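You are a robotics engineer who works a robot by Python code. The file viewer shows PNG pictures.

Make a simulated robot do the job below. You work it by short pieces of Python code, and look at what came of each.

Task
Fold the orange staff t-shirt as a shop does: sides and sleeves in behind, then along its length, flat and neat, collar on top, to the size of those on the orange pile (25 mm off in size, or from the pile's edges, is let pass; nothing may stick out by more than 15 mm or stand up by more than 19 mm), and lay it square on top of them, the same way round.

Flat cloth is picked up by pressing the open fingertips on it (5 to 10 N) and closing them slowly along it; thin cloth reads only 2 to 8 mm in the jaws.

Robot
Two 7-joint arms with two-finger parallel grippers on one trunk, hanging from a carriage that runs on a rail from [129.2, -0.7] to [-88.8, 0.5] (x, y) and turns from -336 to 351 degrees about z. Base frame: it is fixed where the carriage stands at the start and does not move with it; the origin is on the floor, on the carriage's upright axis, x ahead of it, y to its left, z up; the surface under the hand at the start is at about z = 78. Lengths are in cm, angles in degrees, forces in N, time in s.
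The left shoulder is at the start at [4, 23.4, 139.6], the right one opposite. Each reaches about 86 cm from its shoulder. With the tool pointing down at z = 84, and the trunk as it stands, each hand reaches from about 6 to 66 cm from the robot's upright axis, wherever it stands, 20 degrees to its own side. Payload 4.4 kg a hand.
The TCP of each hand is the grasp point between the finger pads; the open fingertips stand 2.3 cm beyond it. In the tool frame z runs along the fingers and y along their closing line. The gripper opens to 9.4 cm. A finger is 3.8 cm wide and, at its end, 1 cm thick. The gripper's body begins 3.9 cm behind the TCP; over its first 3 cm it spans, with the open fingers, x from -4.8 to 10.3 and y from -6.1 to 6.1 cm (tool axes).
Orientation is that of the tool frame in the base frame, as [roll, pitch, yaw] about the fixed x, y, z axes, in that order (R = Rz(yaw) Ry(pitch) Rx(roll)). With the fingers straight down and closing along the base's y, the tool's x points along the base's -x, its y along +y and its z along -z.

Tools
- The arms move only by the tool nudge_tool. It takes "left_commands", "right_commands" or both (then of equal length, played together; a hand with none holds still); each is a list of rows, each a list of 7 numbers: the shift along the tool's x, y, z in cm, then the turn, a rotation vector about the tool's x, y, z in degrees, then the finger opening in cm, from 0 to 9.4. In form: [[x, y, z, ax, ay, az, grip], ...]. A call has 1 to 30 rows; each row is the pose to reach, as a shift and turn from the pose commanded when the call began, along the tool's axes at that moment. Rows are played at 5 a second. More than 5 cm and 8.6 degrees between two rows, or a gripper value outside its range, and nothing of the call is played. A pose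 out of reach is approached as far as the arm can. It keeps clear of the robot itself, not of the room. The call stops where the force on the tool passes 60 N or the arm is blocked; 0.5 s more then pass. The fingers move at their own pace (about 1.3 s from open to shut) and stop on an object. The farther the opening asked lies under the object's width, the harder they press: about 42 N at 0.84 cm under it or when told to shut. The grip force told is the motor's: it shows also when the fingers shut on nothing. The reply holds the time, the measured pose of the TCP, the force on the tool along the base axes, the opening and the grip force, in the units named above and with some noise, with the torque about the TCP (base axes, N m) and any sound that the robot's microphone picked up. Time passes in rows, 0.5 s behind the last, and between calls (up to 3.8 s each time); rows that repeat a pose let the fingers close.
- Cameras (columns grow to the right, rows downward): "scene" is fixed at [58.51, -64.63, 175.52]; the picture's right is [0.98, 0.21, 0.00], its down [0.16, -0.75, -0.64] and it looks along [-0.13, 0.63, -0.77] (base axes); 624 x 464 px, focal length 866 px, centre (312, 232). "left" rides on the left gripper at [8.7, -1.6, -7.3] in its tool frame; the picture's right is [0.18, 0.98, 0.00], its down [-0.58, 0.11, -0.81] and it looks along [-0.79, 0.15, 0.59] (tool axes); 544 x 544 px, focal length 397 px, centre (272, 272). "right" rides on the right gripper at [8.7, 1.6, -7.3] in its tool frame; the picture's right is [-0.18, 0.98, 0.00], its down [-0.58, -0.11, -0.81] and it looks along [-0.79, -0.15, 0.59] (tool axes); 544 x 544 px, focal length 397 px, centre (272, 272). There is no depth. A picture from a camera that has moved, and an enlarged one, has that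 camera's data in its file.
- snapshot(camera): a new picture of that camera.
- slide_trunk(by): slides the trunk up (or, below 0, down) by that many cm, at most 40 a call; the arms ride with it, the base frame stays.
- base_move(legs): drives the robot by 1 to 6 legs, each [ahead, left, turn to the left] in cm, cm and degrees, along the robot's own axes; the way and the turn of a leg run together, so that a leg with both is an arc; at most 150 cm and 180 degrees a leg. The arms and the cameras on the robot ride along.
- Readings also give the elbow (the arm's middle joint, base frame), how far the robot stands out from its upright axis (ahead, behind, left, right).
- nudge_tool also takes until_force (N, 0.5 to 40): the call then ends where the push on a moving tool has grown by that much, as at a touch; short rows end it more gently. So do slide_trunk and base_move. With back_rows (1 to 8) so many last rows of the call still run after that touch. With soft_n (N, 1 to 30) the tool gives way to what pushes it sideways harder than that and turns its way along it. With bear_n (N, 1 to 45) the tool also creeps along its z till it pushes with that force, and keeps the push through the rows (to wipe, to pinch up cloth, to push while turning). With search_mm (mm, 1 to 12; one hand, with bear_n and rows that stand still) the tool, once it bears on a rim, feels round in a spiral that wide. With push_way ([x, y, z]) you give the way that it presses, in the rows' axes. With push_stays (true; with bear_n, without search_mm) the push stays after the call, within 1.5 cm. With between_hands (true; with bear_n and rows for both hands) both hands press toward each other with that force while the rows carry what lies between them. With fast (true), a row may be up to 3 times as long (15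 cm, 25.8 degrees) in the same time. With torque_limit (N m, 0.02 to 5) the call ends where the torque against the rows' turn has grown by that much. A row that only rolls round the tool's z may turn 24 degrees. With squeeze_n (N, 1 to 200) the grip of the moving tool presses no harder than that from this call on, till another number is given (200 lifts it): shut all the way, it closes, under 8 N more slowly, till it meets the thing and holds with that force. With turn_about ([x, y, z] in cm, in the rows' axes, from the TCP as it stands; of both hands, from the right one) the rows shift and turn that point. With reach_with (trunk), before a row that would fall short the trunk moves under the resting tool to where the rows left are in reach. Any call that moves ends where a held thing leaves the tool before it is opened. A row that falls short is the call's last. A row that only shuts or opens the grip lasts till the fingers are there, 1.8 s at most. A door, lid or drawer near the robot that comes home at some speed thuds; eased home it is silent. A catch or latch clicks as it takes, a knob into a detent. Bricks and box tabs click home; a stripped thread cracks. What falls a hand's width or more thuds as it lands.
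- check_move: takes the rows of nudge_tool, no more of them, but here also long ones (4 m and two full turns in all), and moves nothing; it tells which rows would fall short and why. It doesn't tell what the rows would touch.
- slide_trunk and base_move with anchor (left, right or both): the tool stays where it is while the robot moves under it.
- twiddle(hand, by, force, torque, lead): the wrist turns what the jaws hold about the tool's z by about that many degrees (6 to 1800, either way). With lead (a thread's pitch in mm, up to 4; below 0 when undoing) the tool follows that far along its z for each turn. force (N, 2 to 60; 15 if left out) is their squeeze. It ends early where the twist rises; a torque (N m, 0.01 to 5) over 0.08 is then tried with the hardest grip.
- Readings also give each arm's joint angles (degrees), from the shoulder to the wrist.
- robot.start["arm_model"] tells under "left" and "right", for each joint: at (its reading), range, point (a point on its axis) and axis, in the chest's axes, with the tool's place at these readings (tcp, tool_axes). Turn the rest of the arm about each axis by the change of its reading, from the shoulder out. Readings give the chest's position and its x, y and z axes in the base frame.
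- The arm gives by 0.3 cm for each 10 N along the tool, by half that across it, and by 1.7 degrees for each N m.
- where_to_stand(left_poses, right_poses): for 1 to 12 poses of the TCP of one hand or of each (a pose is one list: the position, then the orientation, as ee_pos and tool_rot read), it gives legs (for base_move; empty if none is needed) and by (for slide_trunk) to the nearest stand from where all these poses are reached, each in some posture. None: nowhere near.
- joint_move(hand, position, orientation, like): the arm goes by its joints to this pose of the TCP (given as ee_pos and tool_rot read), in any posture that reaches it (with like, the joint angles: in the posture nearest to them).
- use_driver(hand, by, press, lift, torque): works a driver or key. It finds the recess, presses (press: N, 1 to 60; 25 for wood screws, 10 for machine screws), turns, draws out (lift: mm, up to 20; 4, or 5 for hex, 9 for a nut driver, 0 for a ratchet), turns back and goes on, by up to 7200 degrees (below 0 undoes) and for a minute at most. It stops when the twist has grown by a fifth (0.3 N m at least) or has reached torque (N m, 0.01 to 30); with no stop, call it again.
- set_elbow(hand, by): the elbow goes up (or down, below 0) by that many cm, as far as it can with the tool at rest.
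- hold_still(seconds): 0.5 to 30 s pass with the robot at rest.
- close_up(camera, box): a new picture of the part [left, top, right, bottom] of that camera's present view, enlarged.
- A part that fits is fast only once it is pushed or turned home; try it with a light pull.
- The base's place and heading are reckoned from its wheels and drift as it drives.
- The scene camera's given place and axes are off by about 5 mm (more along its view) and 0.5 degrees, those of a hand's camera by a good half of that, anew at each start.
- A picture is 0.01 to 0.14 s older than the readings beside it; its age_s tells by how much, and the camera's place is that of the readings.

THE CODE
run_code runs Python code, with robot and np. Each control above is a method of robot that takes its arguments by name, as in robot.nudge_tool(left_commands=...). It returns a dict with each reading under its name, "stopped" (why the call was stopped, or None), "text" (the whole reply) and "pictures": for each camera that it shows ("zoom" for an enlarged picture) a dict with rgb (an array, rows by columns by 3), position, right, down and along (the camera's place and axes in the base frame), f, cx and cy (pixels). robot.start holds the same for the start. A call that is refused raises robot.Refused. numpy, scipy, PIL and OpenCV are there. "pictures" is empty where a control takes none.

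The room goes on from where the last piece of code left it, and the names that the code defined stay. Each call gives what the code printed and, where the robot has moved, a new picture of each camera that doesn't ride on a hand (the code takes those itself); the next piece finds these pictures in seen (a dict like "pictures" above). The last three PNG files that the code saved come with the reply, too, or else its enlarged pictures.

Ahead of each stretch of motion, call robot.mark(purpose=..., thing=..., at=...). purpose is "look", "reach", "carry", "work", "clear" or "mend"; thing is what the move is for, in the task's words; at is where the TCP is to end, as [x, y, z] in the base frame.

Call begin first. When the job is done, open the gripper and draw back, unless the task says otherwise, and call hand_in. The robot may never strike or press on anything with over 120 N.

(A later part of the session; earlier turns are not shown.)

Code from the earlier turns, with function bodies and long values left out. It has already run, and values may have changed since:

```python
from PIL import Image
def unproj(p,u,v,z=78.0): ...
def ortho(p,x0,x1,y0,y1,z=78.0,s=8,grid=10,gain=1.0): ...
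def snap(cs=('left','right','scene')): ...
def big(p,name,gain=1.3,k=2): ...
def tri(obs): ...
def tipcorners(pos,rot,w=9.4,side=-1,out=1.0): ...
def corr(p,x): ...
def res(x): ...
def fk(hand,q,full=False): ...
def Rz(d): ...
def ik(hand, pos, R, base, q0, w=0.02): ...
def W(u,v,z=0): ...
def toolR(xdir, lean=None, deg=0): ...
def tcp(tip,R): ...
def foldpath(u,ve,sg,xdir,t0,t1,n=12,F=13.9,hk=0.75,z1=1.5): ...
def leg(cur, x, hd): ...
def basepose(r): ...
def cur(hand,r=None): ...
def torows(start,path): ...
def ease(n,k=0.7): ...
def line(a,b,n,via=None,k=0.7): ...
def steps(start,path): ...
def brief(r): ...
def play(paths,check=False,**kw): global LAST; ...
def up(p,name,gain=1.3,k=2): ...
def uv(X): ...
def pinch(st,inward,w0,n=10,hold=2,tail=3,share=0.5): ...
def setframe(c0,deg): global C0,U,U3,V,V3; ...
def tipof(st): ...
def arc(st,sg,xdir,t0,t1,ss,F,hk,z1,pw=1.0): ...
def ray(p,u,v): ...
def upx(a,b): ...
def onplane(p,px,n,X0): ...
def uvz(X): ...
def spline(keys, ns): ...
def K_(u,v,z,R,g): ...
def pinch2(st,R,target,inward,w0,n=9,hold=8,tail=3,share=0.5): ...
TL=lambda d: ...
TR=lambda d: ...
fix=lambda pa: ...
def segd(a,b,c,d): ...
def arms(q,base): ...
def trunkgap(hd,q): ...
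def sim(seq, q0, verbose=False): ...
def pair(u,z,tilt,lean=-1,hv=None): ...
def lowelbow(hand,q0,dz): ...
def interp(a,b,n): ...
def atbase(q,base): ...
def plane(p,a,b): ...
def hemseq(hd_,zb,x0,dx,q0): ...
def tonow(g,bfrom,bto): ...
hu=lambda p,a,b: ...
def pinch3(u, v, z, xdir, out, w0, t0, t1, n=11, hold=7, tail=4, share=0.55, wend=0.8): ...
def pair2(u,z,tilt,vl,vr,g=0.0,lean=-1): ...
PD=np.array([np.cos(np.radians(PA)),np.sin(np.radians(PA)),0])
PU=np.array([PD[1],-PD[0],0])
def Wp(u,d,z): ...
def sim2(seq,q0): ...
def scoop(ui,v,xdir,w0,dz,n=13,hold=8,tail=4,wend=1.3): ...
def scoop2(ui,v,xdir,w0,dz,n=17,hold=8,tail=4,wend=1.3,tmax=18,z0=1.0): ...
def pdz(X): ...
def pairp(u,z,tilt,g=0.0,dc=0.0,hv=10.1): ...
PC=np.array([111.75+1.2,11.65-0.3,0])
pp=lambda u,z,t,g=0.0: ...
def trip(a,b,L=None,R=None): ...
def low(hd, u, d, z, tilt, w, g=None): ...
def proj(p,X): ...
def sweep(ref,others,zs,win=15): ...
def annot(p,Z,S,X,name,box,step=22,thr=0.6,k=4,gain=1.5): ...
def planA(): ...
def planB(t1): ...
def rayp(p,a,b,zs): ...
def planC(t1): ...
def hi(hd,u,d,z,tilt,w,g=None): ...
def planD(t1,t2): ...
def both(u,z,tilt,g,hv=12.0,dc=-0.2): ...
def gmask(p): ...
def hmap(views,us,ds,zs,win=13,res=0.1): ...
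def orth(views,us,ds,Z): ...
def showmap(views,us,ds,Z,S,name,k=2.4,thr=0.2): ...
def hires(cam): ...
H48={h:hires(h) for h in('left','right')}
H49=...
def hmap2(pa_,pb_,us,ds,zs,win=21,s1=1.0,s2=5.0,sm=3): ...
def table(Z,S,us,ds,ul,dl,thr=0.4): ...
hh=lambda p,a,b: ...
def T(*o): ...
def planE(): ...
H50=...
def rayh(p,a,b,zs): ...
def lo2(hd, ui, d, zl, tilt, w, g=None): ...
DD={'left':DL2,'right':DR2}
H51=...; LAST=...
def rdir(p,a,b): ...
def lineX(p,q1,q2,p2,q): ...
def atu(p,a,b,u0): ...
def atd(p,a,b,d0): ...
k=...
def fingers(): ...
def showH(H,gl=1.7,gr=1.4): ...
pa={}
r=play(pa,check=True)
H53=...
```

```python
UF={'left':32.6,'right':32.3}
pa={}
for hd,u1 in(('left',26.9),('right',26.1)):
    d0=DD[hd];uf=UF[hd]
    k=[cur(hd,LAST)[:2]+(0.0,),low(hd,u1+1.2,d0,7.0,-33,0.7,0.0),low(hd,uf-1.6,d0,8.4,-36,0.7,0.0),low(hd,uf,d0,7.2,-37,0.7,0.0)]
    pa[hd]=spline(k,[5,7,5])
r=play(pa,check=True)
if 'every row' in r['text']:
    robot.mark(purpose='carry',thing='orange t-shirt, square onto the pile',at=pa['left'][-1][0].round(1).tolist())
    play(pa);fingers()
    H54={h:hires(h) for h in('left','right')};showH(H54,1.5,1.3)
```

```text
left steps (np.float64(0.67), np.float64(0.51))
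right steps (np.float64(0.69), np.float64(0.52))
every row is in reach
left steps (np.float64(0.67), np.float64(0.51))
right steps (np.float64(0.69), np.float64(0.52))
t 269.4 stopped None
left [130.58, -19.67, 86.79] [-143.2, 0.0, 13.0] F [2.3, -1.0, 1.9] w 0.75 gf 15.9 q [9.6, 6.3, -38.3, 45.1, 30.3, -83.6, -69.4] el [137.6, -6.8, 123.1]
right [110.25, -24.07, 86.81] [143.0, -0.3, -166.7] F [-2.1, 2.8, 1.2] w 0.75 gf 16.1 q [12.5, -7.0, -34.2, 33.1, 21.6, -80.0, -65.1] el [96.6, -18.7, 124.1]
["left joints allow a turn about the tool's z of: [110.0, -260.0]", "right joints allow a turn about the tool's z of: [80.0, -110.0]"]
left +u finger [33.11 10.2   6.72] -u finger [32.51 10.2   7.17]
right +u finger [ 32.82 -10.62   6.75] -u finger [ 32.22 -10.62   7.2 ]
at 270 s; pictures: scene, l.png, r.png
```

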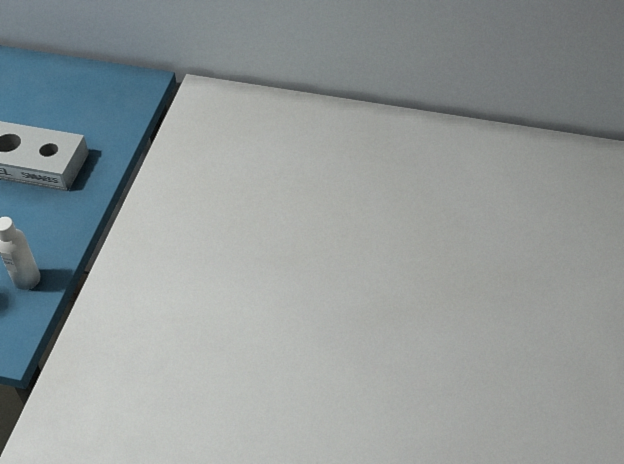

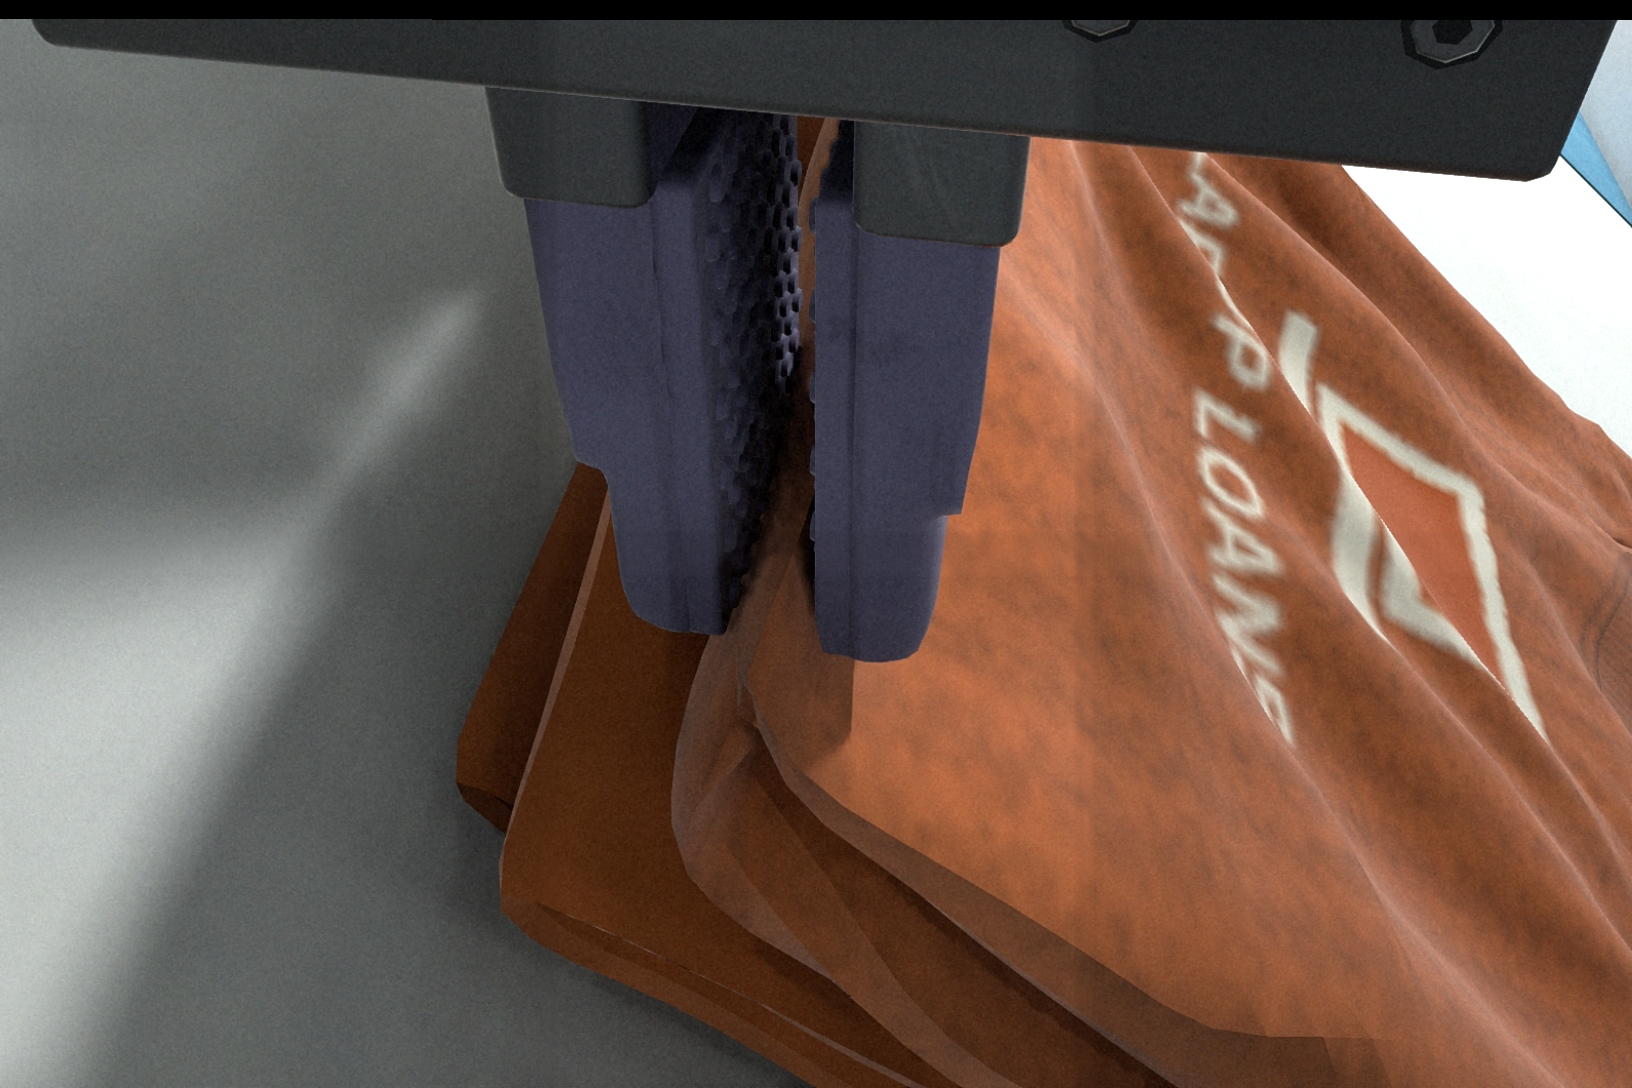

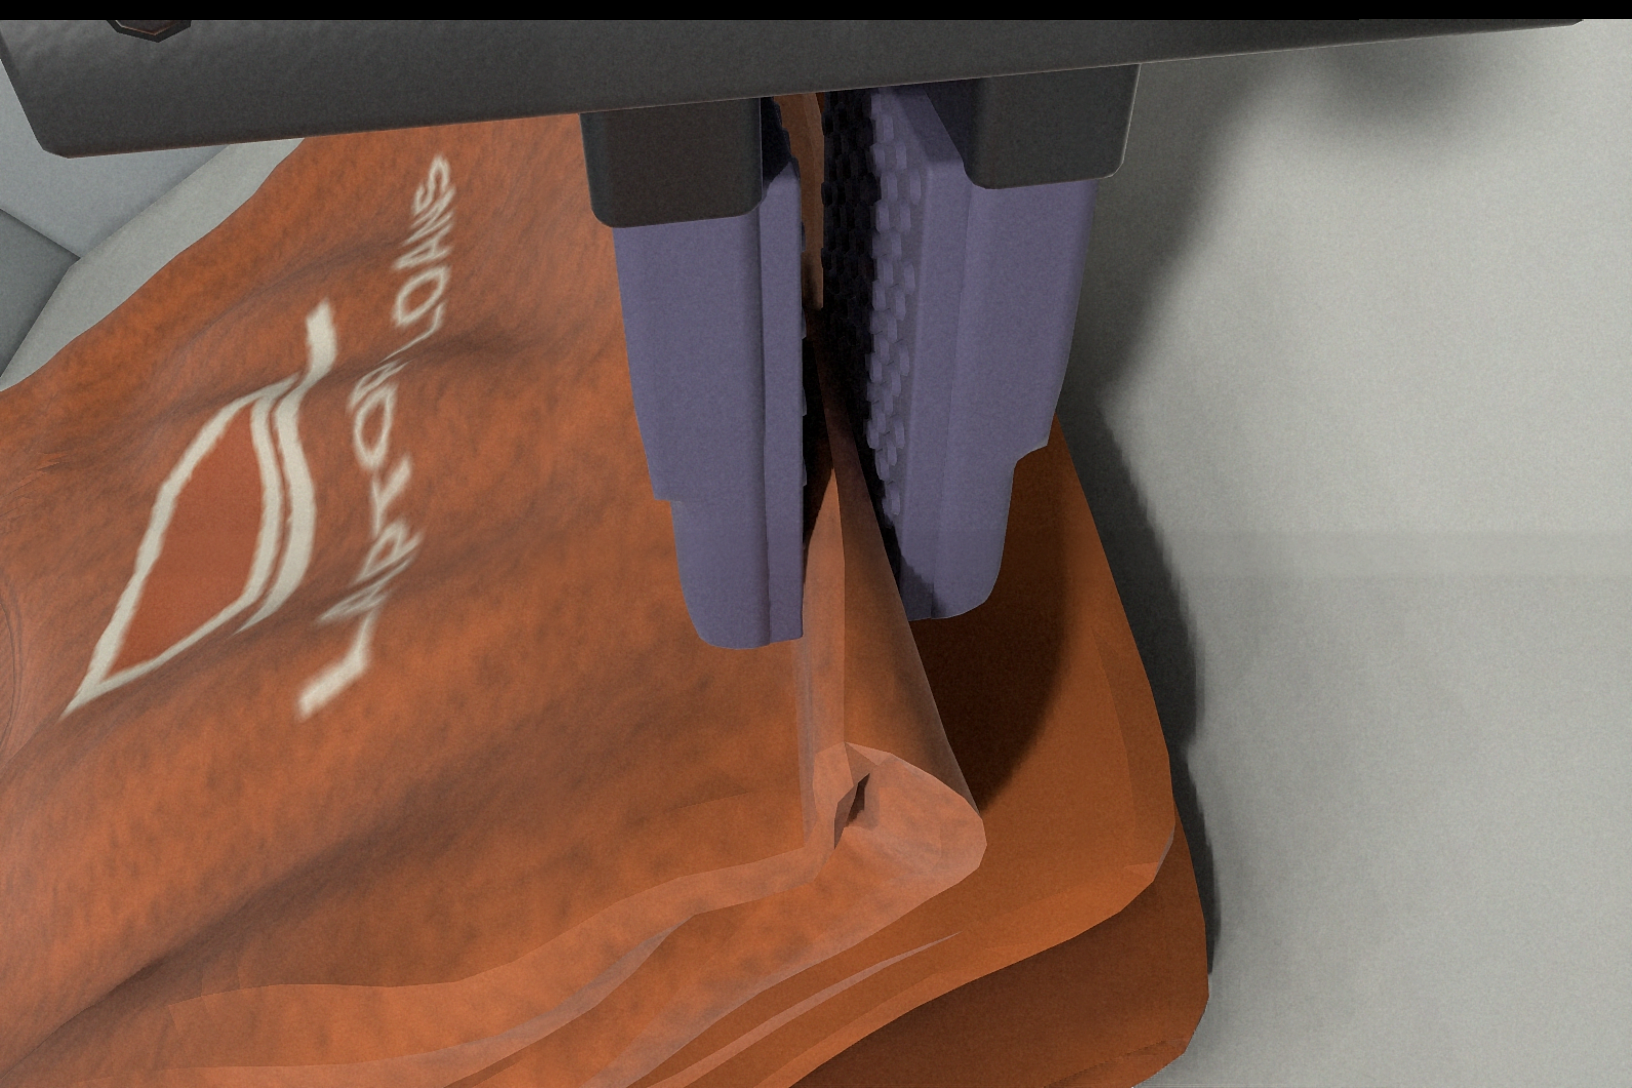

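```python
L_,R_=H54['left'],H54['right']
print('bar left end',T((L_,1390,640),(R_,330,303)))
print('logo top R corner',T((L_,1480,490),(R_,65,715)))
print('logo top L corner',T((L_,1545,740),(R_,165,495)))
print('S',T((L_,1280,725),(R_,440,170)))
print('L',T((L_,1200,155),(R_,305,712)))
print('before: S',T((H48['left'],1345,825),(H49['left'],1378,865)),'L',T((H48['right'],202,790),(H49['right'],148,852)))
print('pile L top corner',T((H54['left'],503,912),(H53['left'],108,568)),'lower',T((H54['left'],457,787),(H53['left'],111,490)))
print('pile R top corner',T((H54['right'],1155,880),(H53['right'],1598,527)))
print('my R corner',atd(R_,985,850,-14),'my L corner',atd(L_,675,830,13.4))
us=np.arange(8,33,0.06);dd=np.arange(-14,14,0.06)
Z,S=hmap2(L_,R_,us,dd,np.arange(4,10,0.05),win=25,s1=1.5,s2=7)
table(Z,S,us,dd,np.arange(10,31,2),np.arange(-12,13,1.5),0.3)
```

```text
bar left end (array([20.93,  4.45,  6.14]), [0.02, 0.02])
logo top R corner (array([15.15, -3.41,  6.1 ]), [0.16, 0.16])
logo top L corner (array([14.94,  2.93,  5.54]), [0.14, 0.14])
S (array([23.87,  7.58,  5.78]), [0.01, 0.01])
L (array([24.03, -8.36,  6.49]), [0.44, 0.44])
before: S (array([18.39,  7.26,  5.71]), [0.0, 0.0]) L (array([17.44, -7.7 ,  7.33]), [0.0, 0.0])
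pile L top corner (array([32.88, 13.16,  2.1 ]), [0.13, 0.13]) lower (array([33.62, 11.58,  0.69]), [0.06, 0.06])
pile R top corner (array([ 32.86, -13.39,   1.79]), [0.02, 0.02])
my R corner [ 32.52 -14.     5.34] my L corner [32.75 13.4   5.49]
   u\d -12.0 -10.5  -9.0  -7.5  -6.0  -4.5  -3.0  -1.5   0.0   1.5   3.0   4.5   6.0   7.5   9.0  10.5  12.0
  10.0     .     .     .     .     .     .     .   4.2   4.2     .     .     .     .     .     .     .     .
  12.0     .     .     .     .     .   4.2     .   4.6     .   5.1     .     .     .     .     .     .     .
  14.0     .     .     .     .   4.7   5.4   5.8   4.1   4.0   6.1   4.6   4.0   4.2     .     .     .     .
  16.0     .     .   5.0   5.1   4.0   4.7   5.2   7.3   4.0   5.0   5.3   6.3   5.8   4.8     .     .     .
  18.0     .     .   5.7   5.1   7.2   6.0   5.1   8.8   4.0   4.3   6.1   5.9   6.0   6.0   6.0     .     .
  20.0     .   5.3   4.8   6.4   7.1   6.4   9.1   4.2   8.0   9.4   9.0   6.7   6.9   5.4   6.6     .     .
  22.0     .   4.5   6.0   6.5   7.1   7.9   9.3   9.8   8.7   6.6   9.7   7.9   6.8   6.4   5.7   5.3     .
  24.0     .     .   4.0     .   4.7   5.0   5.5   9.1   9.0   9.0   7.0   7.2   6.7   4.9     .   4.0     .
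  26.0     .     .     .     .   5.1     .   6.4   5.9   5.7   7.7   4.0   4.0   4.2   4.0     .     .     .
  28.0     .     .     .     .     .   5.2   5.4   6.0   8.1   6.1     .     .     .     .     .     .     .
  30.0     .     .     .     .     .     .     .     .     .     .     .     .     .     .     .     .     .
at 270 s; pictures: none, as the robot has not moved
```

```python
def planF(t):
    pa={}
    for hd,sg in(('left',1),('right',-1)):
        d0=DD[hd]+sg*0.3;uf=UF[hd]+0.1
        a=line(cur(hd,LAST)[:2]+(0.0,),low(hd,uf,d0,5.6,t,0.75,0.0),5)
        a+=[low(hd,uf,d0,5.6,t,w,g) for w,g in((0.8,1.5),(1.2,2.0),(1.7,2.5),(2.2,3.0),(2.7,3.2),(3.1,3.2))]
        k=[a[-1],low(hd,uf+.5,d0,8.0,t,3.4),low(hd,uf,d0+sg*.6,12.5,t*.6,5.5),both(31,16.0,-8,8.5,12.5)[hd]]
        pa[hd]=a+spline(k,[4,4,5])
    return pa
for t in(-35,-33,-30):
    pa=planF(t);r=play(pa,check=True)
    if 'every row' in r['text']:break
if 'every row' in r['text']:
    robot.mark(purpose='clear',thing='folded end of the orange t-shirt',at=pa['left'][-1][0].round(1).tolist())
    play(pa);fingers()
    H55={h:hires(h) for h in('left','right')};showH(H55,1.4,1.25)
```

```text
left steps (np.float64(1.83), np.float64(4.63))
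right steps (np.float64(1.75), np.float64(4.63))
right hand would fall short: row 11, 12 (row 11: the arm is stretched; short by 0.5 cm and 0.0 degrees; another posture of the arm reaches the last pose; with reach_with the robot looks for a place from which the rows are in reach)
left steps (np.float64(1.82), np.float64(4.36))
right steps (np.float64(1.73), np.float64(4.36))
every row is in reach
left steps (np.float64(1.82), np.float64(4.36))
right steps (np.float64(1.73), np.float64(4.36))
t 277.0 stopped None
left [132.04, -16.47, 96.32] [-171.7, 0.0, 13.1] F [0.6, -0.7, -0.8] w 8.33 gf 0.1 q [-11.5, 23.5, -38.1, 96.6, 16.5, -79.5, -52.4] el [145.2, 8.7, 124.8]
right [107.63, -22.05, 96.29] [172.2, 0.1, -167.1] F [0.3, 0.6, -0.7] w 8.54 gf 0.1 q [-7.3, 13.4, -46.9, 91.6, 9.7, -82.0, -42.8] el [81.0, -9.1, 122.8]
["left joints allow a turn about the tool's z of: [190.0, -130.0]", "right joints allow a turn about the tool's z of: [100.0, -200.0]"]
left +u finger [35.19 12.35 15.44] -u finger [26.95 12.33 16.65]
right +u finger [ 35.27 -12.7   15.43] -u finger [ 26.8  -12.69  16.59]
at 277 s; pictures: scene, l.png, r.png
```

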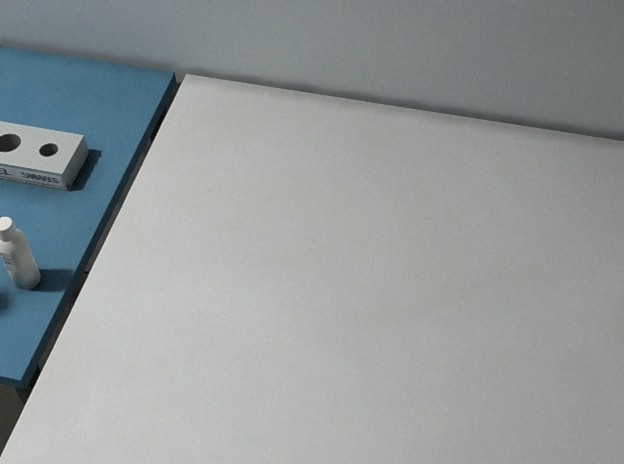

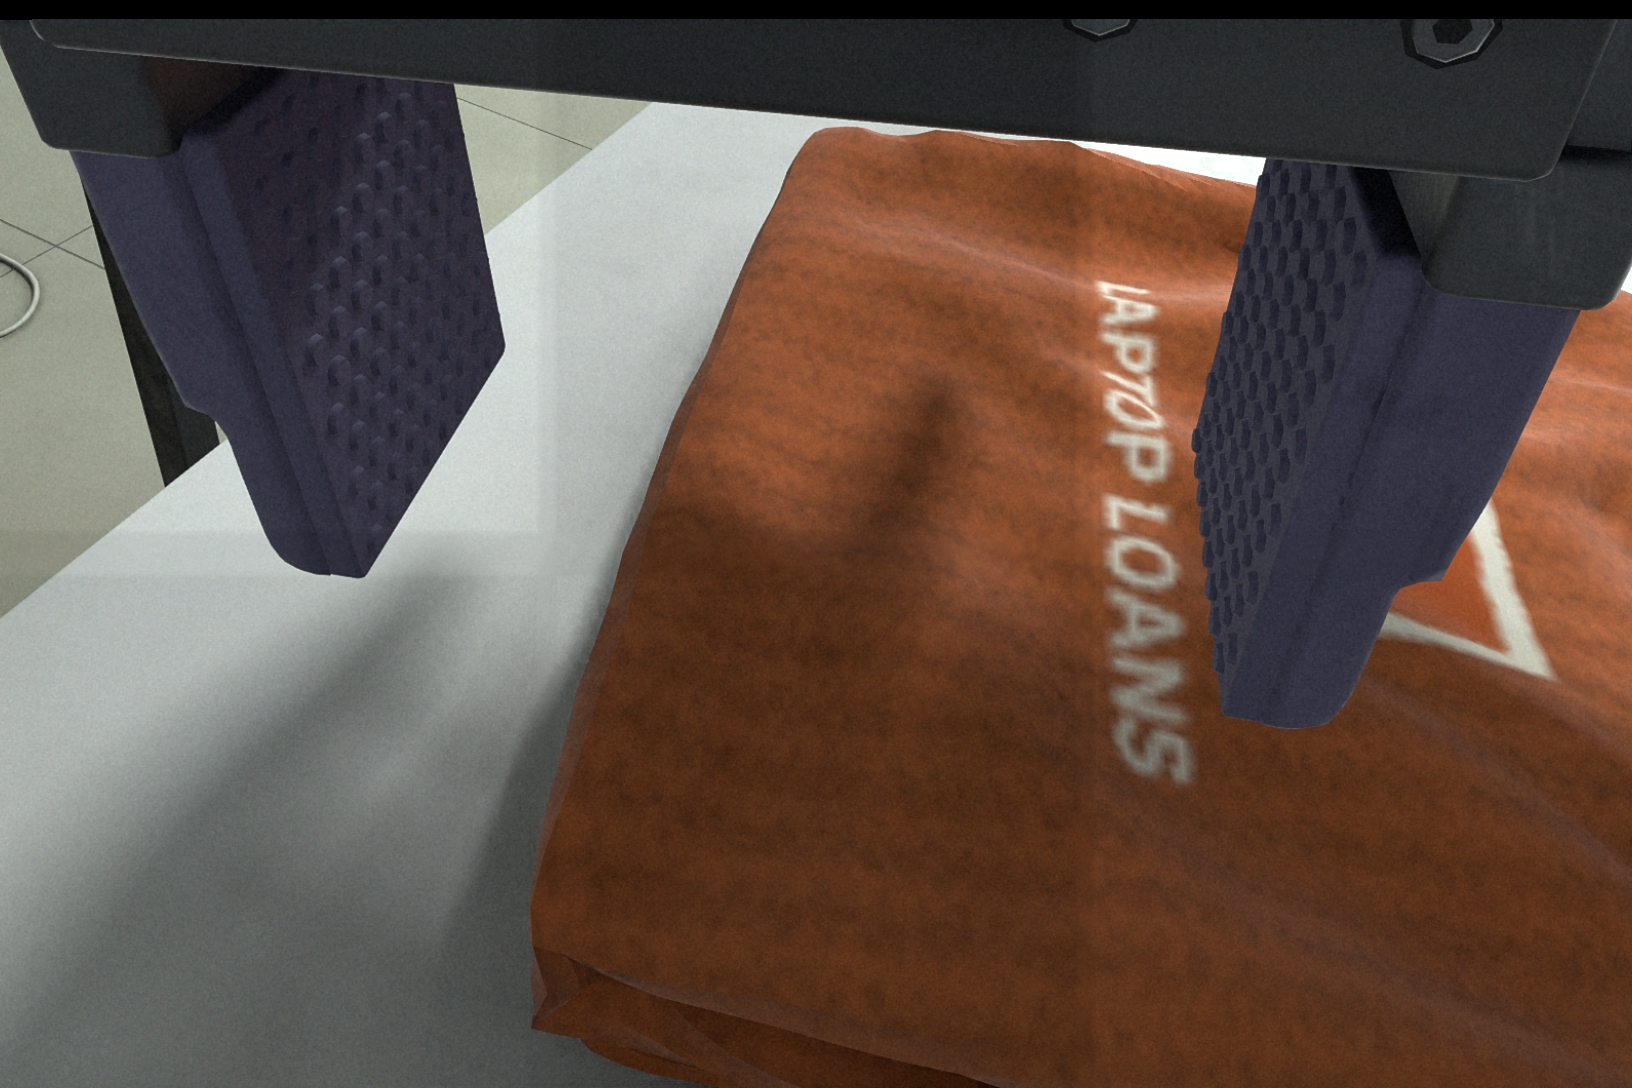

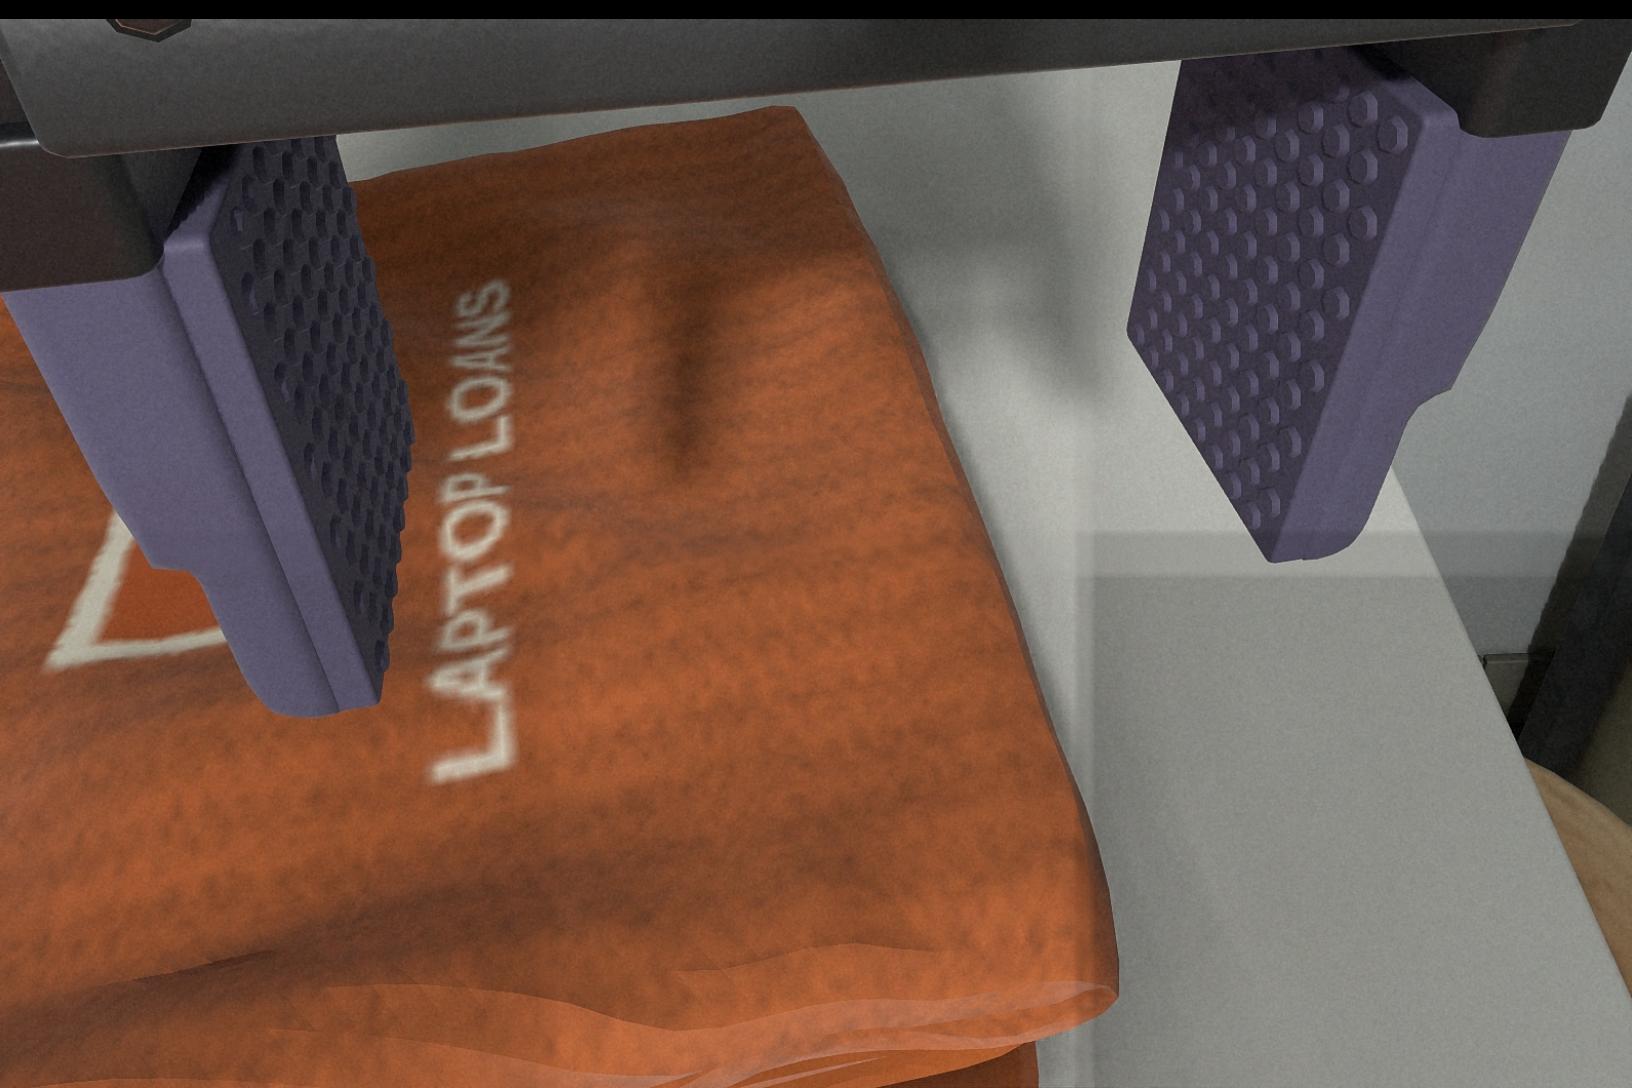

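```python
L_,R_=H55['left'],H55['right']
print('R corner',T((R_,1117,995),(L_,815,132)),rayh(R_,1117,995,[3.5,4,4.5]))
print('L corner',T((R_,797,108),(L_,535,950)),rayh(L_,532,1028,[3.5,4,4.5]))
print('fold sil',[rayh(L_,a,b,[4.0])[0] for a,b in((531,910),(585,680),(625,550),(680,405),(745,270),(790,172))])
print('fold sil',[rayh(R_,a,b,[4.0])[0] for a,b in((1110,890),(1050,705),(1000,570),(920,350),(845,185))])
print('S',T((L_,1155,762),(R_,485,297)),'L',T((L_,1098,283),(R_,515,765)))
ks=[both(22,17,-4,8.5,13.0),both(12,17,0,8.5,13.0),both(2.5,17,8,8.5,13.0)]
pall={hd:line(cur(hd,LAST),ks[0][hd],6)+line(ks[0][hd],ks[1][hd],6)+line(ks[1][hd],ks[2][hd],6) for hd in('left','right')}
r=play(pall,check=True)
```

```text
R corner (array([ 34.3 , -14.07,   4.76]), [0.19, 0.19]) [[34.32, -13.64, 3.5], [34.24, -13.82, 4.0], [34.16, -13.99, 4.5]]
L corner (array([33.94, 13.44,  5.96]), [0.1, 0.1]) [[33.82, 13.64, 3.5], [33.75, 13.81, 4.0], [33.69, 13.97, 4.5]]
fold sil [[34.44, 12.1, 4.0], [35.04, 7.62, 4.0], [35.29, 4.25, 4.0], [35.39, -0.6, 4.0], [35.12, -6.71, 4.0], [34.94, -12.48, 4.0]]
fold sil [[34.76, -12.22, 4.0], [34.97, -8.56, 4.0], [35.04, -5.13, 4.0], [35.24, 2.52, 4.0], [34.98, 11.24, 4.0]]
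S (array([23.72,  7.23,  5.53]), [0.13, 0.13]) L (array([24.79, -7.98,  5.55]), [0.12, 0.12])
left steps (np.float64(2.29), np.float64(1.8))
right steps (np.float64(2.29), np.float64(1.8))
every row is in reach
at 277 s; pictures: scene
```

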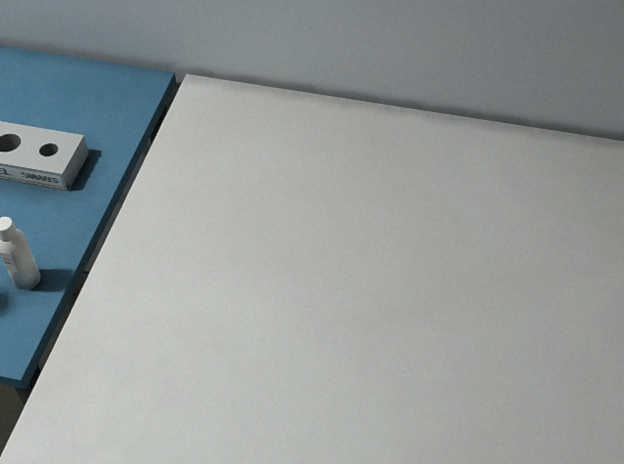

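```python
robot.mark(purpose='look',thing='collar end and top of the orange t-shirt on the pile',at=ks[2]['left'][0].round(1).tolist())
HS=[H55]
for kk in ks:
    play({hd:line(cur(hd,LAST),kk[hd],6) for hd in('left','right')})
    HS.append({h:hires(h) for h in('left','right')})
    if LAST['stopped'] or LAST['left_elbow'][0]>150: break
showH(HS[-1],1.4,1.25)
a=np.vstack([HS[2]['left']['rgb'][::-1,::-1],HS[2]['right']['rgb'][::-1,::-1]]);Image.fromarray(np.clip(a*1.3,0,255).astype('u1')).resize((1224,1632),Image.LANCZOS).save('a.png')
```

```text
left steps (np.float64(2.09), np.float64(0.97))
right steps (np.float64(2.08), np.float64(0.86))
t 278.7 stopped None
left [130.35, -7.31, 97.24] [-176.2, 0.3, 13.2] F [0.1, -1.4, 1.4] w 8.33 gf 0.1 q [-25.2, 27.9, -39.1, 105.9, 6.7, -71.8, -46.3] el [145.8, 16.8, 127.9]
right [105.0, -13.19, 97.31] [175.8, 0.0, -167.1] F [1.2, 1.9, -2.3] w 8.54 gf 0.1 q [-18.4, 17.9, -51.0, 100.9, -0.1, -78.1, -35.9] el [76.7, -2.9, 124.5]
["left joints allow a turn about the tool's z of: [210.0, -120.0]", "right joints allow a turn about the tool's z of: [100.0, -220.0]"]
left steps (np.float64(2.27), np.float64(0.86))
right steps (np.float64(2.28), np.float64(0.95))
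t 280.3 stopped None
left [128.2, 2.46, 97.33] [-179.8, -0.1, 12.8] F [0.4, -0.8, 0.6] w 8.33 gf 0.0 q [-37.9, 30.0, -41.3, 107.8, -7.0, -61.6, -38.5] el [145.4, 23.3, 131.8]
right [102.83, -3.31, 97.34] [-180.0, 0.1, -167.2] F [0.9, 0.7, -1.3] w 8.54 gf 0.1 q [-29.4, 20.1, -55.8, 102.3, -14.5, -70.2, -27.0] el [73.9, 3.2, 127.4]
["left joints allow a turn about the tool's z of: [220.0, -120.0]", "right joints allow a turn about the tool's z of: [110.0, -220.0]"]
left steps (np.float64(2.23), np.float64(1.85))
right steps (np.float64(2.21), np.float64(1.8))
t 282.0 stopped None
left [125.89, 12.11, 97.26] [171.8, -0.1, 12.8] F [0.3, -0.3, -0.8] w 8.33 gf 0.0 q [-51.7, 27.7, -40.1, 102.3, -31.8, -45.7, -24.6] el [142.6, 29.4, 136.7]
right [100.57, 6.24, 97.26] [-172.0, -0.1, -166.9] F [1.0, 0.5, -1.5] w 8.54 gf 0.0 q [-39.9, 20.2, -59.5, 96.6, -37.0, -60.2, -12.6] el [72.59, 8.8, 131.0]
["left joints allow a turn about the tool's z of: [220.0, -140.0]", "right joints allow a turn about the tool's z of: [140.0, -220.0]"]
at 282 s; pictures: scene, l.png, r.png, a.png
```

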